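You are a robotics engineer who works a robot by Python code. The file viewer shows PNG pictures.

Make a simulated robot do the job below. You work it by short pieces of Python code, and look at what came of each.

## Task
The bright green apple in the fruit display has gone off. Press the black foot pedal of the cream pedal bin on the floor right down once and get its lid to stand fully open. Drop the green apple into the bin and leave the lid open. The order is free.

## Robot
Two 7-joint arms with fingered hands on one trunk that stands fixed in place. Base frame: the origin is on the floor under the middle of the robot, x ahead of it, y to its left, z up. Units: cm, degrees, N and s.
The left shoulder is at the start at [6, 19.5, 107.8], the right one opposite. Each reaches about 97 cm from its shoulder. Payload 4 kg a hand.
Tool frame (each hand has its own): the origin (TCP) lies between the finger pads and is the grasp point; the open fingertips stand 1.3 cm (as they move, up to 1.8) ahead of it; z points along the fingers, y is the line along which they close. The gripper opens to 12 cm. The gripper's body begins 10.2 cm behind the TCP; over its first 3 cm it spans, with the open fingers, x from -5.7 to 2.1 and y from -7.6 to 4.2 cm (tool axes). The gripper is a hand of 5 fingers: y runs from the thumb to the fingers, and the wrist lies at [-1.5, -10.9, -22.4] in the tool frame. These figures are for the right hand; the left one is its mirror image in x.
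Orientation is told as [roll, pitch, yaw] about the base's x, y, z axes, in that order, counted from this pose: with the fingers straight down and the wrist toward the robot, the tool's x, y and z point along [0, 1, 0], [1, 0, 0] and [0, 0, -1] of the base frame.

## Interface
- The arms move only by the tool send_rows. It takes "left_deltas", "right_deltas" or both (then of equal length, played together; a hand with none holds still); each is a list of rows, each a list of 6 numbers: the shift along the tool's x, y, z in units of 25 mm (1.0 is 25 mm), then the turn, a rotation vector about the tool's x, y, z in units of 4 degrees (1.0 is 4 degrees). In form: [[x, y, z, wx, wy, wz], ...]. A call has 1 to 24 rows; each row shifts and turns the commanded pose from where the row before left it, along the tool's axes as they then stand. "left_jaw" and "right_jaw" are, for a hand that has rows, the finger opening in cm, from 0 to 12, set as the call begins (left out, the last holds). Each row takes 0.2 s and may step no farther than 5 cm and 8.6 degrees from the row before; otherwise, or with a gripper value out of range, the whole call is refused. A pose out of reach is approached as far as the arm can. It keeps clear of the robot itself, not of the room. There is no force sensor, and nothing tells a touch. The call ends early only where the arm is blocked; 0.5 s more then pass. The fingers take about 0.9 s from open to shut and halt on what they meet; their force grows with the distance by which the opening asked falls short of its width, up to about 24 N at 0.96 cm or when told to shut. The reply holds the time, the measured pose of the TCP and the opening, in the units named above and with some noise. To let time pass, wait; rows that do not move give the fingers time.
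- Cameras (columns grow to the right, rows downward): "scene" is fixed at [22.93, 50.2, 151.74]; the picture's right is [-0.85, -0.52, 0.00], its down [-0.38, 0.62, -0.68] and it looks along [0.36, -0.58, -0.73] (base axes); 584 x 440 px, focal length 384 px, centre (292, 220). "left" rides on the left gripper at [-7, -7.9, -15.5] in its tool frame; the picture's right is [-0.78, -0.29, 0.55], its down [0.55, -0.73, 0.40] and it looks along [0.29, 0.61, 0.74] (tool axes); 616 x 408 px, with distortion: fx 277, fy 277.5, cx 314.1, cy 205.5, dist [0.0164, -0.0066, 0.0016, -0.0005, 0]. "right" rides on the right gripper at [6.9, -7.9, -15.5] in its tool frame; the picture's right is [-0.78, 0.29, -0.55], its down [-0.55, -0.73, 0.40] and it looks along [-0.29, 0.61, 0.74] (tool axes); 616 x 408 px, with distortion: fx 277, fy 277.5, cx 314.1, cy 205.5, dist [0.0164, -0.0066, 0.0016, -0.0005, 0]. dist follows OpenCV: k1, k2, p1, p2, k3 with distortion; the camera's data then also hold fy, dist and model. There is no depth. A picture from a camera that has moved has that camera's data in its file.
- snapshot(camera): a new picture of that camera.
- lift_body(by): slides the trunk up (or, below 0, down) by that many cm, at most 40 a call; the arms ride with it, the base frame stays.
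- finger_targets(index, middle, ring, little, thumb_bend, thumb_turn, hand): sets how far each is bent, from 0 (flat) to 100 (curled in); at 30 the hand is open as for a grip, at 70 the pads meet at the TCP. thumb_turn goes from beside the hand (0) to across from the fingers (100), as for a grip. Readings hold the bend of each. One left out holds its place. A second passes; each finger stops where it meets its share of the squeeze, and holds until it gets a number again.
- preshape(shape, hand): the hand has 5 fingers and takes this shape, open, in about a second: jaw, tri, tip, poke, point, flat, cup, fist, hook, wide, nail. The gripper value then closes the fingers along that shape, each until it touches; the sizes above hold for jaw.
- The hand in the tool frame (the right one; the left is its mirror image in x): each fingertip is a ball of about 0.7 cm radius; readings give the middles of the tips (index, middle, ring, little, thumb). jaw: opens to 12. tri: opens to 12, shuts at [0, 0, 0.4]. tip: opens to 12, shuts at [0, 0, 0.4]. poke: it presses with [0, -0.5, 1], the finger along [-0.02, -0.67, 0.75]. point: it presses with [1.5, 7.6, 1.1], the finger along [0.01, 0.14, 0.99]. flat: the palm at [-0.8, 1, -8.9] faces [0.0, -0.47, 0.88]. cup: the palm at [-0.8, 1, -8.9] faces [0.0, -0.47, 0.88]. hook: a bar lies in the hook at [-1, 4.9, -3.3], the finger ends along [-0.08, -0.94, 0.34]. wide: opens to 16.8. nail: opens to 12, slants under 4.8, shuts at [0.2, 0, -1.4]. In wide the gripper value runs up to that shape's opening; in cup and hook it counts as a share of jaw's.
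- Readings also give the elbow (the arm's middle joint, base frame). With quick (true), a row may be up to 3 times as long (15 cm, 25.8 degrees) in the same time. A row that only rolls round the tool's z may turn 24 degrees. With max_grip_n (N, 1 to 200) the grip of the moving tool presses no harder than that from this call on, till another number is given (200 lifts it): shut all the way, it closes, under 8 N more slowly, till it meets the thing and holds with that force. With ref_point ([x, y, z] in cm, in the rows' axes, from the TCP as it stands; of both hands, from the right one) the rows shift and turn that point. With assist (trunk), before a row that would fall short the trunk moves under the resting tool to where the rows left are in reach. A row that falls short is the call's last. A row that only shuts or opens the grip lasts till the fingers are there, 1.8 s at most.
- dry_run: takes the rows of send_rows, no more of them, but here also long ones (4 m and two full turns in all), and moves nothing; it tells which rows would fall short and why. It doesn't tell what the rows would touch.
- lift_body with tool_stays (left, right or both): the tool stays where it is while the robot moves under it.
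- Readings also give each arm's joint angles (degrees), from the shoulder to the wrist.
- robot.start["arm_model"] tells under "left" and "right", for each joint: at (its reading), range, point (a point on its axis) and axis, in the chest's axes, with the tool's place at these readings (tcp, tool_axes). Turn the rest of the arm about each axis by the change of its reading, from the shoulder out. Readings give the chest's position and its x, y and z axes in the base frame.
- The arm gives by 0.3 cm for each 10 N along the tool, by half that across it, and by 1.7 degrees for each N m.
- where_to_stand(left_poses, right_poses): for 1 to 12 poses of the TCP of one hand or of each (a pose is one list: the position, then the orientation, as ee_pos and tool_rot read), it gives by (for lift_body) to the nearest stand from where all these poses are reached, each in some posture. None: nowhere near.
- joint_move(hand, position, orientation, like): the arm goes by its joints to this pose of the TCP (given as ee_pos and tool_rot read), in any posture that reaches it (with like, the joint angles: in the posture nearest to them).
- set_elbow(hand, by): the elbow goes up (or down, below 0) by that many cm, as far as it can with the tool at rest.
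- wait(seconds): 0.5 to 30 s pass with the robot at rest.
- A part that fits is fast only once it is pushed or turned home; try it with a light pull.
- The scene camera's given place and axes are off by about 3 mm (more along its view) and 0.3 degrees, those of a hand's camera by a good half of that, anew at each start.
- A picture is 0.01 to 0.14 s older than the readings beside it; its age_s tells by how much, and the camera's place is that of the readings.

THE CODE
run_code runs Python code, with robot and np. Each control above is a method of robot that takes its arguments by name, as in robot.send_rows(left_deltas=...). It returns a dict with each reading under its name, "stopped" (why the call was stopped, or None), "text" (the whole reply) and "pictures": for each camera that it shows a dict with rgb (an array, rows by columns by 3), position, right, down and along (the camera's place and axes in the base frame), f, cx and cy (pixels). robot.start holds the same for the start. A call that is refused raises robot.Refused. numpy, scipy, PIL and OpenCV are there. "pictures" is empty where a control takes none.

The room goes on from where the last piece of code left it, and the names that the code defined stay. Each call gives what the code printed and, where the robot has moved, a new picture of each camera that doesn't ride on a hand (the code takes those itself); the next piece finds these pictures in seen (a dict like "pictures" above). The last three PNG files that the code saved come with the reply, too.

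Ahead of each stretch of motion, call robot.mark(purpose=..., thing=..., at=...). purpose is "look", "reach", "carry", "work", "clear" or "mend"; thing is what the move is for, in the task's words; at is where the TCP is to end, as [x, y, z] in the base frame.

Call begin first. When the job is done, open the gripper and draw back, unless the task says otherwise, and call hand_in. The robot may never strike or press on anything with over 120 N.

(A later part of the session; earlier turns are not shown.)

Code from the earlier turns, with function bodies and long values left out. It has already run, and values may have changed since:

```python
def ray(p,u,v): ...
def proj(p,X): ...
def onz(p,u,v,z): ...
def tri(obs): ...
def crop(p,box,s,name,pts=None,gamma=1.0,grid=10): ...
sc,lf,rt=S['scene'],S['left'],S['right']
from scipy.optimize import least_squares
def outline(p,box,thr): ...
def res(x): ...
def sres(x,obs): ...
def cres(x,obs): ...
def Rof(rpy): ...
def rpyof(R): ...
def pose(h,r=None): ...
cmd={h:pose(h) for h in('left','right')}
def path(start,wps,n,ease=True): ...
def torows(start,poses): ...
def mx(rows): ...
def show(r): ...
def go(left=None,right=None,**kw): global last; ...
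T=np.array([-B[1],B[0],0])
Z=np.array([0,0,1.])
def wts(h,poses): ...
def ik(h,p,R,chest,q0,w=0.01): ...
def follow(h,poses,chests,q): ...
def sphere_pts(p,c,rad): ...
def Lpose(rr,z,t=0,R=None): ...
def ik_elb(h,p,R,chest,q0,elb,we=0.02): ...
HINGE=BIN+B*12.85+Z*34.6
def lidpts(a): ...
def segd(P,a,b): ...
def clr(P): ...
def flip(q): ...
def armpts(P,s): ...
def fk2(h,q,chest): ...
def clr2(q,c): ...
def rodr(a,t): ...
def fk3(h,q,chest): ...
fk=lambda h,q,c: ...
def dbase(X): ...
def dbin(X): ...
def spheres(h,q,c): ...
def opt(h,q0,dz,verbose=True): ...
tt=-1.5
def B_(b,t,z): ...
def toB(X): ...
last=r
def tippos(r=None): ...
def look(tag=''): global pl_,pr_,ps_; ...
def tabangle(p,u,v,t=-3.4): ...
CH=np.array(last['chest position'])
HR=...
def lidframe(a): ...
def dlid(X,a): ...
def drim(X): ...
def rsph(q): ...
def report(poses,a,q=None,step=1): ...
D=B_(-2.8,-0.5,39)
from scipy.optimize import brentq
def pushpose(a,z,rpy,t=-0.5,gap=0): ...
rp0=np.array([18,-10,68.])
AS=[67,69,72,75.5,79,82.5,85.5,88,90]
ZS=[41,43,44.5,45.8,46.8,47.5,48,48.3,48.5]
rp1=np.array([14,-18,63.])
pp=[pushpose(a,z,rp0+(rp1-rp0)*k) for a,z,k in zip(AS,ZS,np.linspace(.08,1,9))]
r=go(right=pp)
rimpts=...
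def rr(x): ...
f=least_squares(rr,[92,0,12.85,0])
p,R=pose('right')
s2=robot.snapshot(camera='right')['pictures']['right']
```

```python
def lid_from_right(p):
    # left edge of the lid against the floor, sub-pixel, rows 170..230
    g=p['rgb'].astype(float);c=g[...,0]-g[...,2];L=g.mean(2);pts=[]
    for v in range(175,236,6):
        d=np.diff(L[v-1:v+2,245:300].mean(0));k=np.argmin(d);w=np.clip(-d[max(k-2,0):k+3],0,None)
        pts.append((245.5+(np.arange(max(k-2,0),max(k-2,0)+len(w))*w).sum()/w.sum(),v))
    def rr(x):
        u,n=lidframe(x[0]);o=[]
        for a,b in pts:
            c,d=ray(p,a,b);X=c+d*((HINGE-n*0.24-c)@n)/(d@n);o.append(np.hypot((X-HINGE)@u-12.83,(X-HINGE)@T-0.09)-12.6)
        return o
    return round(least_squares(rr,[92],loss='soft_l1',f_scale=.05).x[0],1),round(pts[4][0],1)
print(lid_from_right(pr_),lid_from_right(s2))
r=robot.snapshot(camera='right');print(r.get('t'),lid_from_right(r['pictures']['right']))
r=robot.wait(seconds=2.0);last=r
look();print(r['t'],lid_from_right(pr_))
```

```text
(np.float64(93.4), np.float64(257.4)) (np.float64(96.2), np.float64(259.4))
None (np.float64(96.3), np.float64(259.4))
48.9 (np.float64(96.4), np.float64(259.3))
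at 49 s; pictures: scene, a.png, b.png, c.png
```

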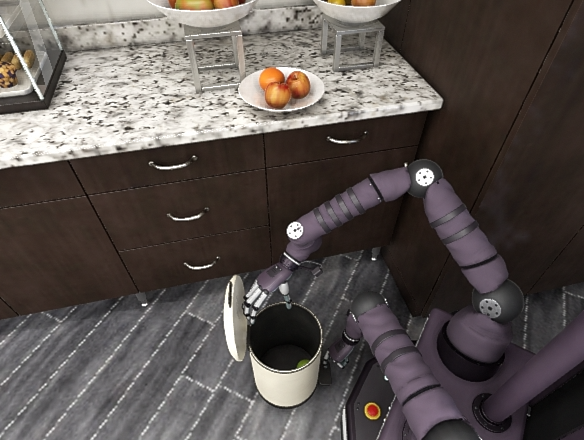

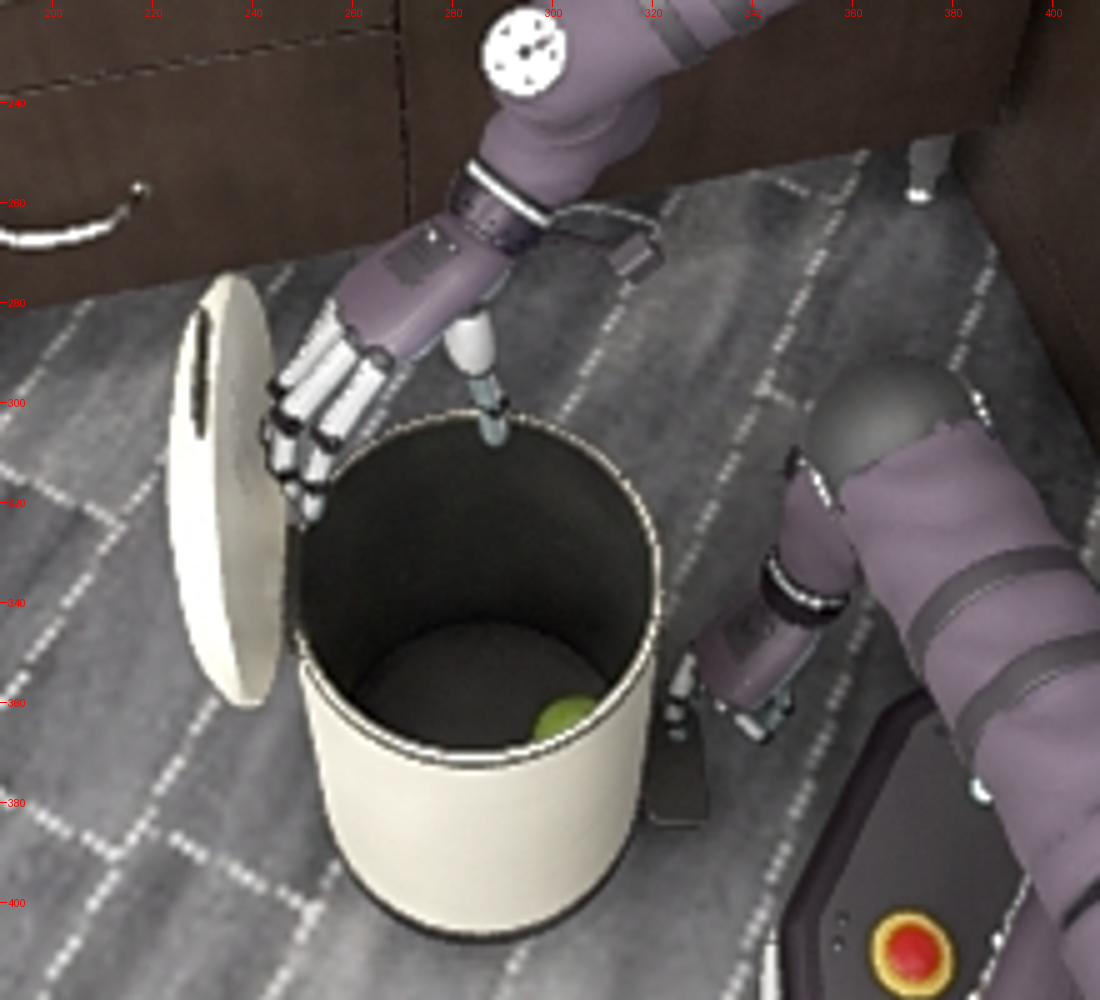

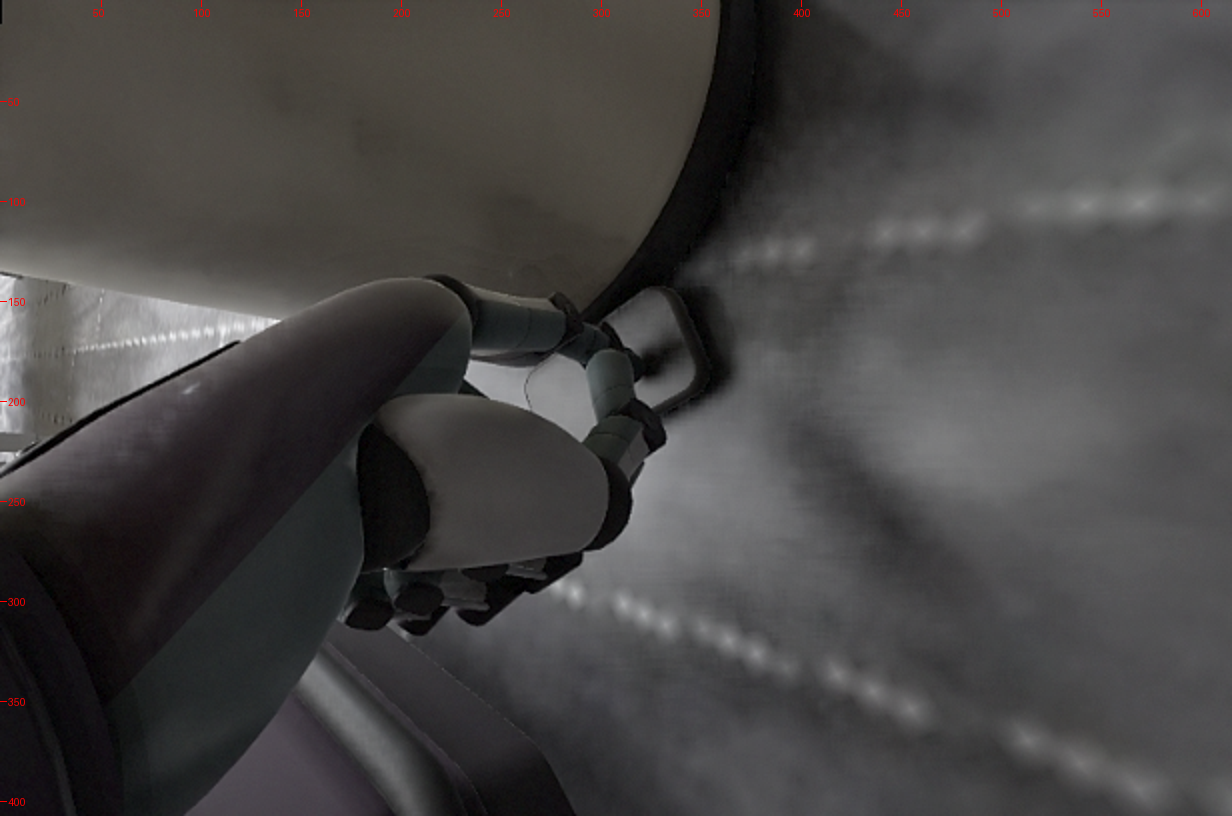

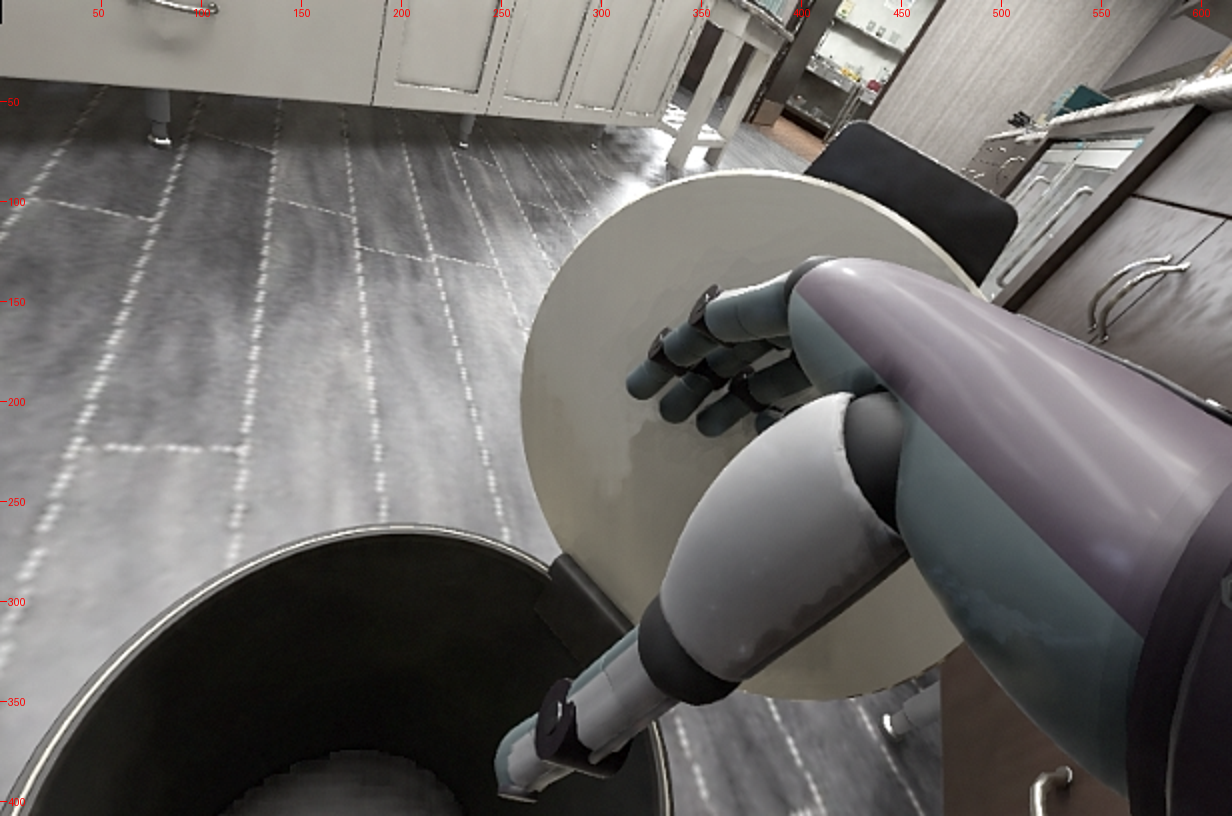

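```python
cmd['right']=pose('right')
n=13
LE=Lpose(19.8,18,-3)
pl=[Lpose(15.55,z,tt) for z in (1.2,2.2,3.3,4.5,5.8)]
pl+=path(pl[-1],[Lpose(16.8,10.5,tt-.3),LE],n-5)
RE=(np.array([57,-18.,64]),Rof([8,-10,50]))
pr=path(cmd['right'],[(B_(-2,-3,52),Rof([13,-15,61])),RE],n)
FL=follow('left',pl,[CH]*n,last['left_joint angles']);FR=follow('right',pr,[CH]*n,last['right_joint angles'])
ok=True
for i in range(n):
    X,r1,_,_,P,_=spheres('left',FL[i][0],CH);X=np.vstack([X,np.linspace(P[4],P[1],7)]);r1=np.r_[r1,[6]*7]
    Y,r2,P2=rsph(FR[i][0]);c=(np.linalg.norm(X[:,None]-Y[None],axis=2)-r1[:,None]-r2[None]).min()
    ok&=c>3
    if i%3==0: print(round(c,1),FR[i][0].round(),P2[3].round(),(dlid(Y,92)-r2).min().round(1),(Y[:,0]-Y[:,1]+r2*1.41).max().round())
d=robot.dry_run(left_deltas=torows(cmd['left'],pl),right_deltas=torows(cmd['right'],pr));print(d['text'][:60],ok)
if ok and d['text'].startswith('every row'):
    robot.mark(purpose='clear',thing='pedal and lid of the bin',at=[float(x) for x in LE[0]])
    r=go(left=pl,right=pr);look()
```

```text
9.1 [ 15.  46.  35.  98.  19.  25. -71.] [ 33. -32.  87.] 1.6 77.0
6.7 [ 19.  35.  35. 106.  21.  27. -71.] [ 28. -34.  91.] 7.3 78.0
8.0 [ 22.  26.  34. 107.  22.  31. -68.] [ 24. -35.  94.] 10.9 82.0
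10.3 [ 25.  19.  32. 105.  21.  38. -65.] [ 20. -35.  97.] 15.7 86.0
13.2 [ 26.  16.  30. 101.  19.  43. -62.] [ 18. -35.  97.] 19.6 90.0
every row is in reach
left fingertips at the last pose, as n True
left err [ 0.13 -0.14  0.1 ] [ 0.07 -0.07  0.1 ]
right err [-0.06  0.04  0.14] [0.19 0.23 0.15]
  stopped None
  t 54.5
  left_ee_pos [35.19, -15.67, 21.81]
  left_tool_rot [14.0, 17.9, 48.1]
  left_opening 0.0
  left_joint angles [-39.2, 81.2, 11.0, 103.1, -64.2, 49.8, 150.0]
  left_elbow [32.92, -1.6, 77.38]
  right_ee_pos [56.94, -17.96, 64.14]
  right_tool_rot [8.3, -10.0, 50.1]
  right_opening 11.14
  right_joint angles [26.7, 15.2, 31.0, 101.0, 18.9, 43.1, -62.0]
  right_elbow [18.01, -34.47, 97.51]
  left joints allow a turn about the tool's z of [210.0, -90.0]
  right joints allow a turn about the tool's z of [30.0, -160.0]
  trunk travel left (down, up) [-10.0, 49.0]
  chest position [0.06, -0.09, 67.89]
at 55 s; pictures: scene, a.png, b.png, c.png
```

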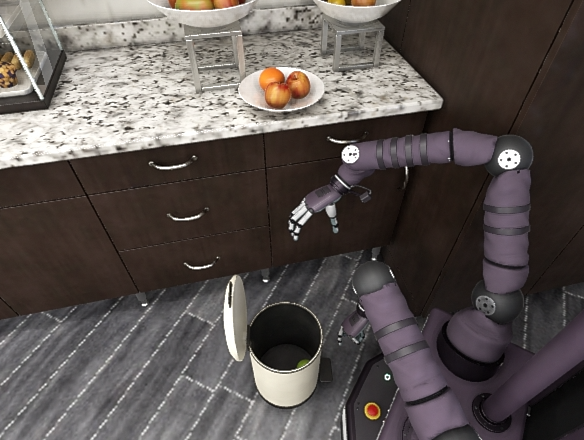

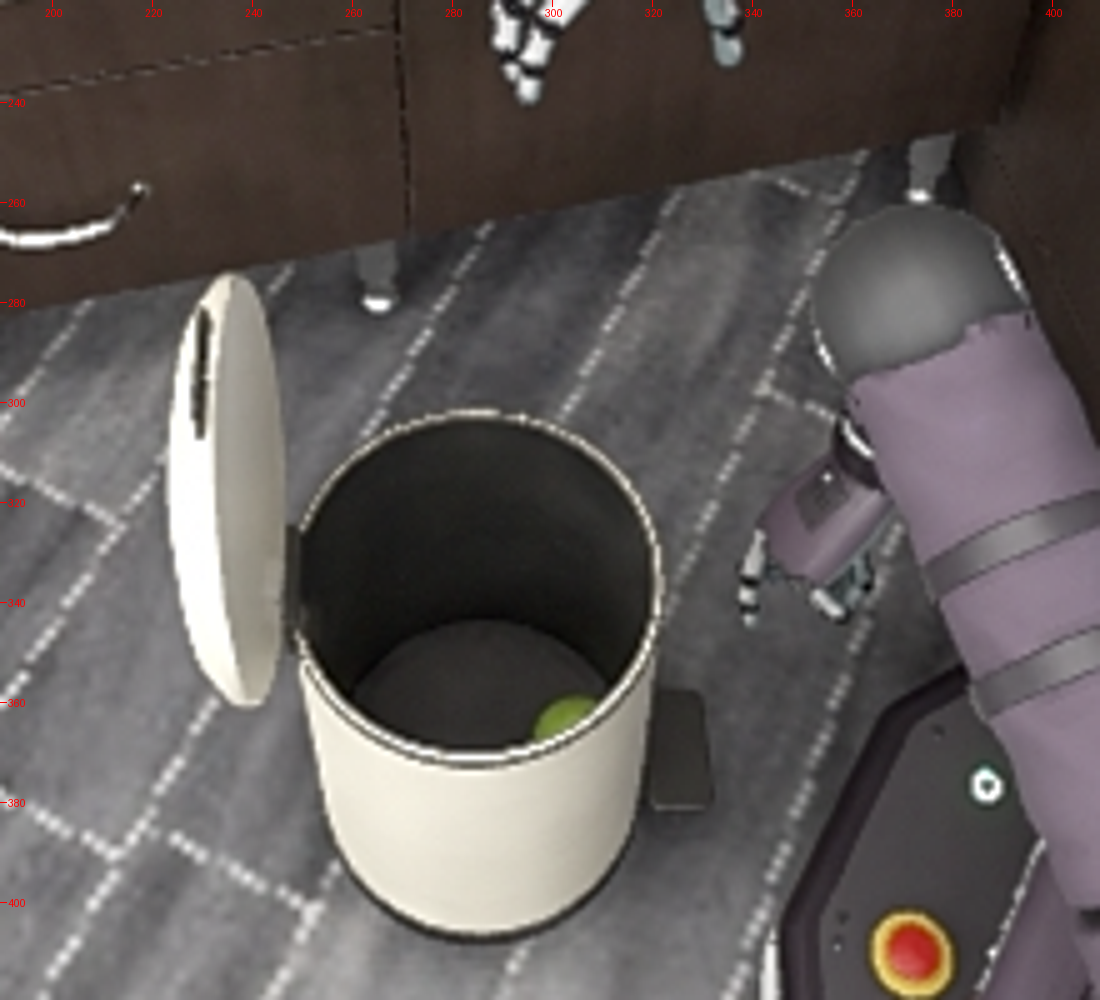

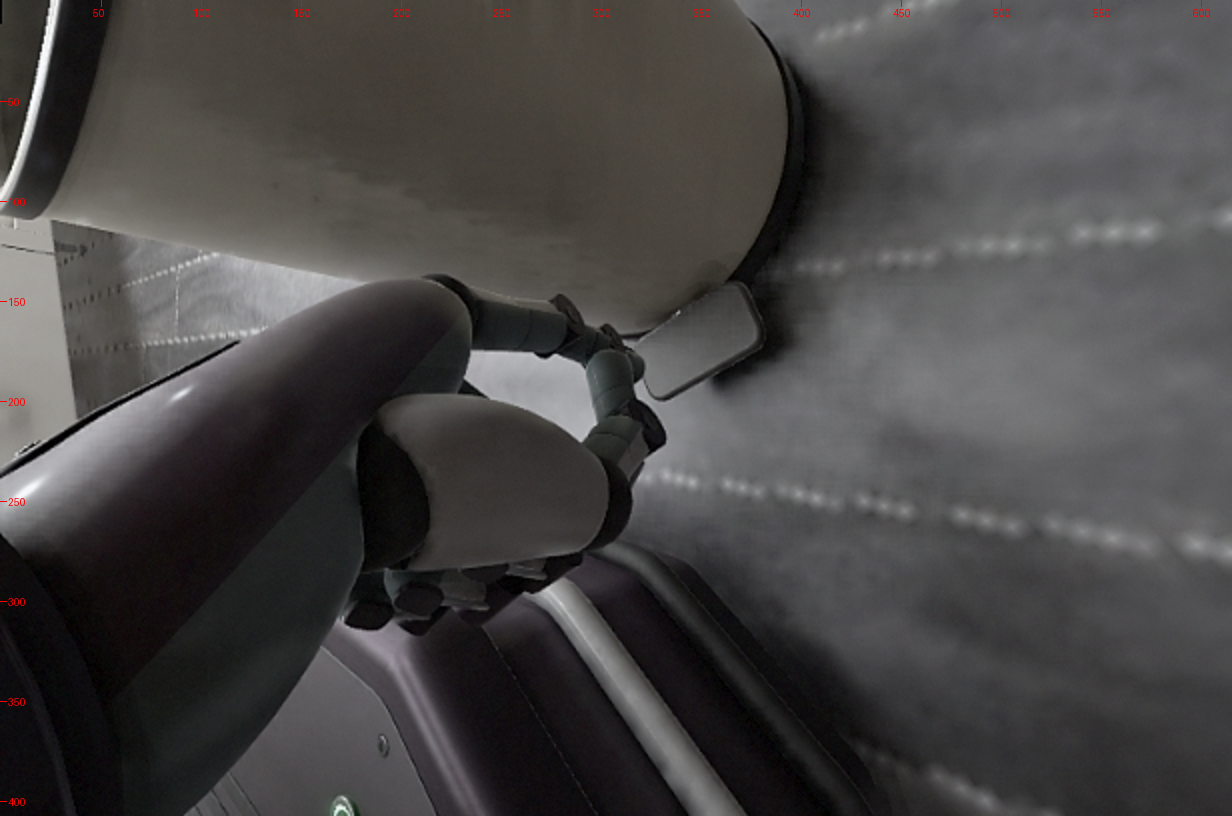

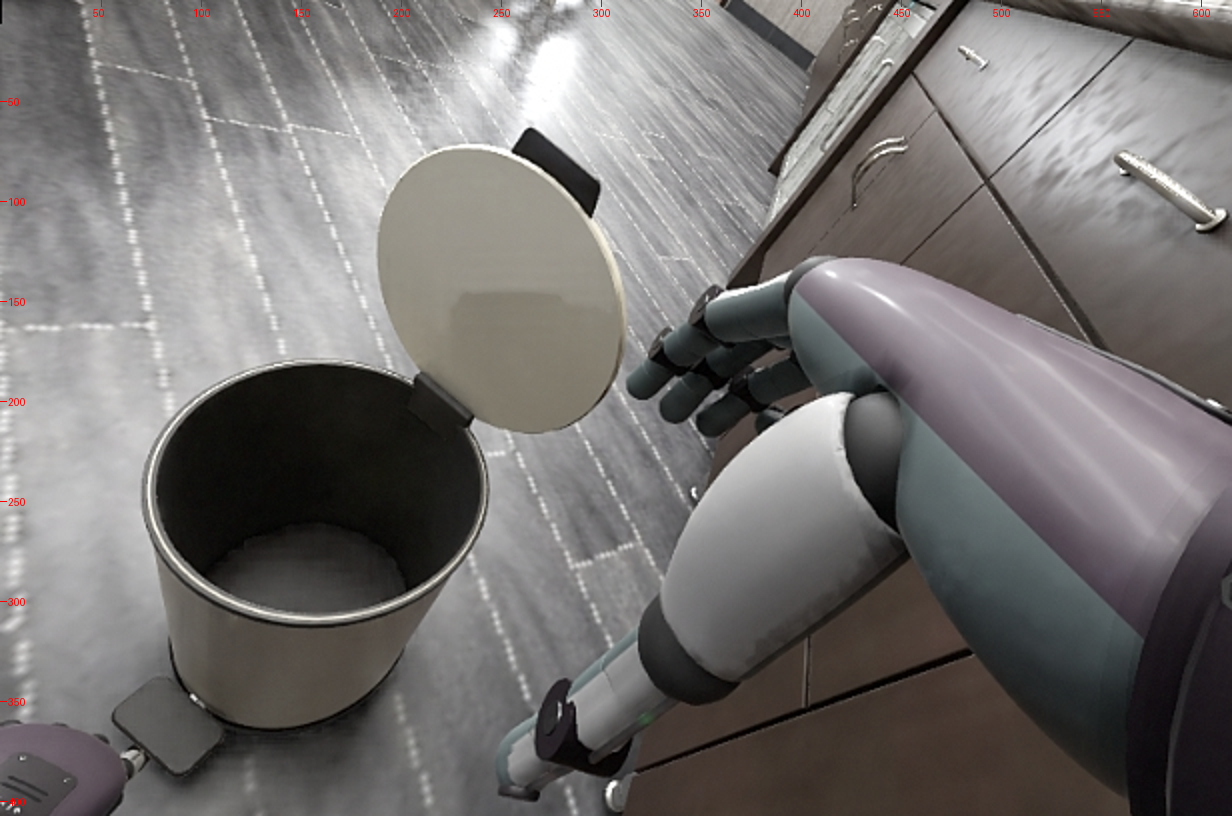

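```python
before=ps_
robot.mark(purpose='clear',thing='pedal bin',at=[float(x) for x in pose('left')[0]+Z*30])
r=robot.lift_body(by=30);last=r
r=robot.preshape(shape='jaw',hand='left');last=r;show(r)
look()
crop(ps_,(140,0,410,130),4,'b.png',grid=0)
crop(sc,(140,0,410,130),4,'c.png',grid=0)
print(np.abs(before['rgb'][270:410,220:335].astype(float)-ps_['rgb'][270:410,220:335]).mean())
```

```text
stopped None
  t 59.7
  left_ee_pos [35.22, -15.8, 51.67]
  left_tool_rot [14.0, 17.9, 48.1]
  left_opening 10.59
  left_joint angles [-39.0, 81.1, 11.1, 103.2, -64.5, 49.9, 150.1]
  left_elbow [32.69, -1.3, 107.01]
  right_ee_pos [56.94, -17.92, 94.03]
  right_tool_rot [8.1, -10.0, 49.7]
  right_opening 11.14
  right_joint angles [27.2, 15.0, 31.6, 101.3, 18.7, 42.6, -61.4]
  right_elbow [17.77, -34.36, 127.41]
  trunk travel left (down, up) [-40.0, 19.0]
  chest position [0.2, -0.18, 97.75]
2.2585300207039336
at 60 s; pictures: scene, a.png, b.png, c.png
```

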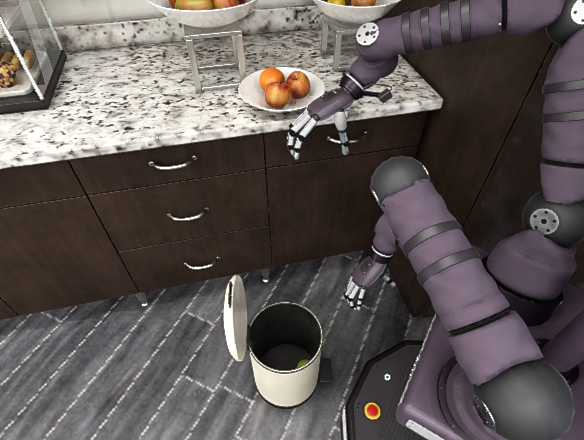

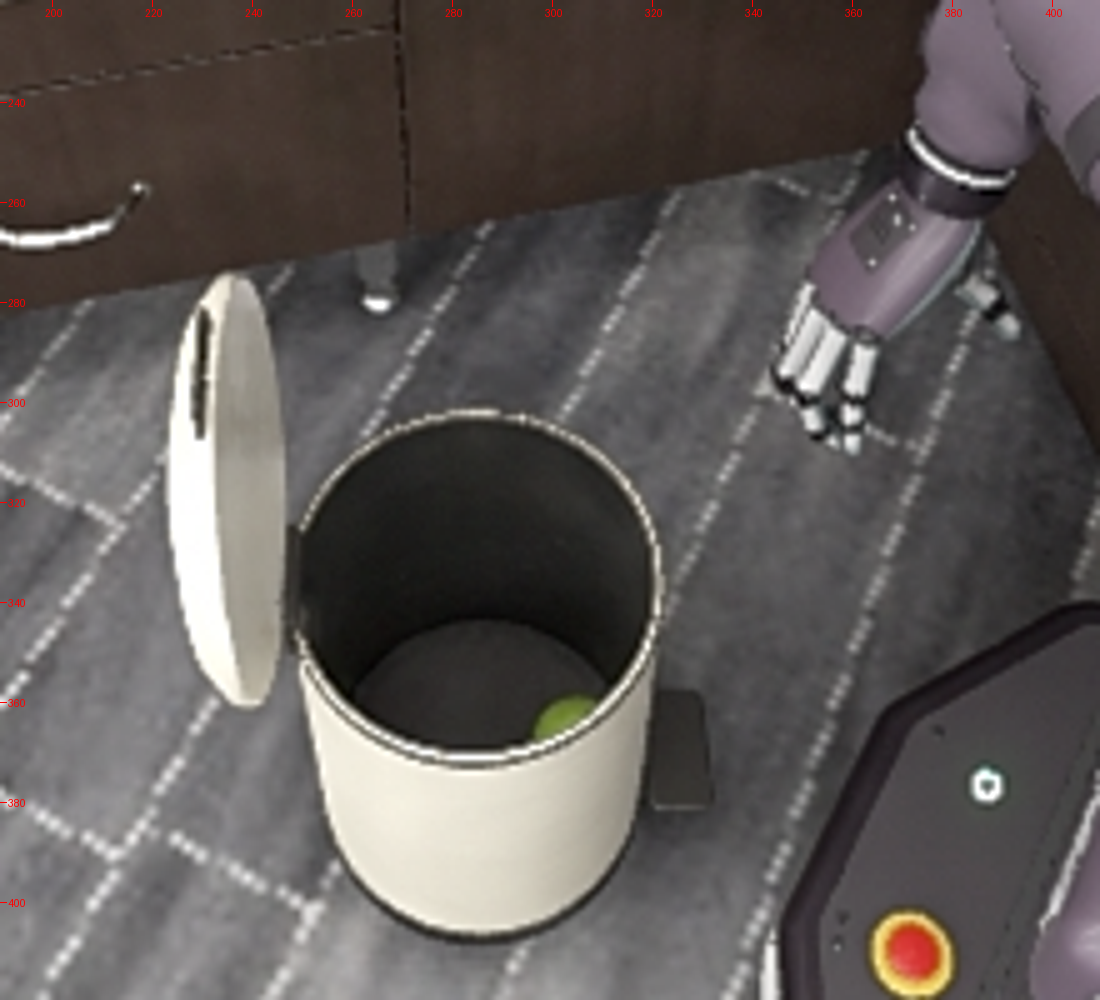

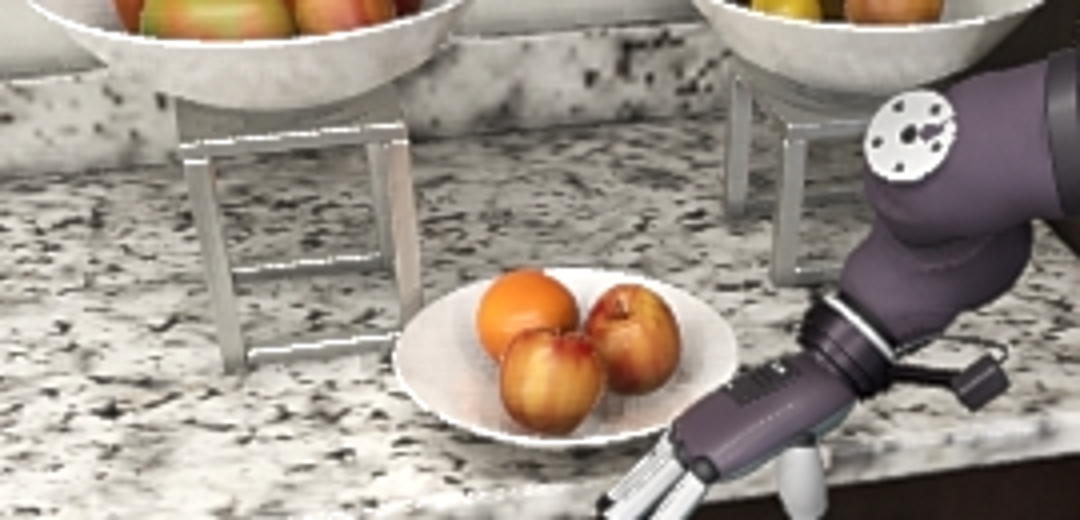

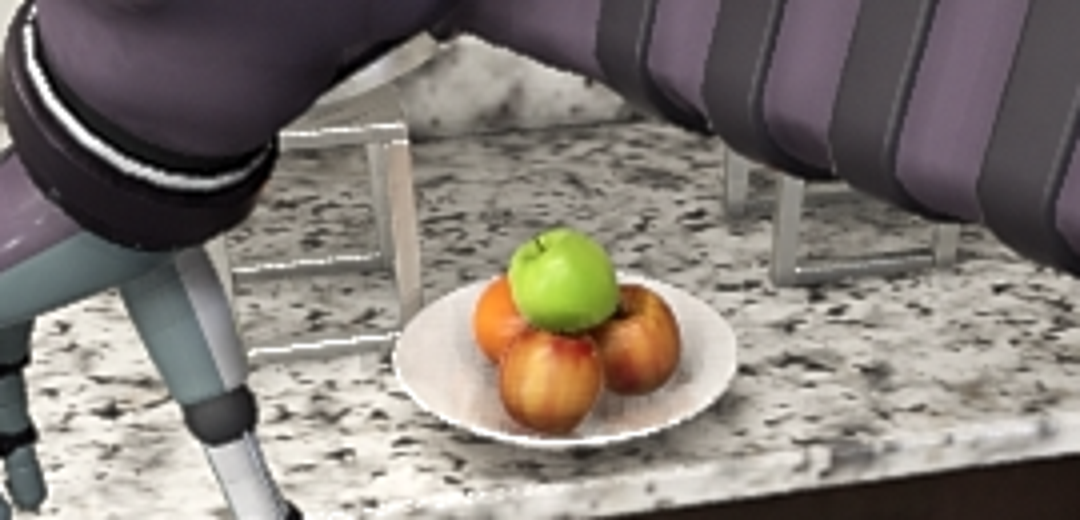

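Request:
hand_in()

```text
Handed in.
```

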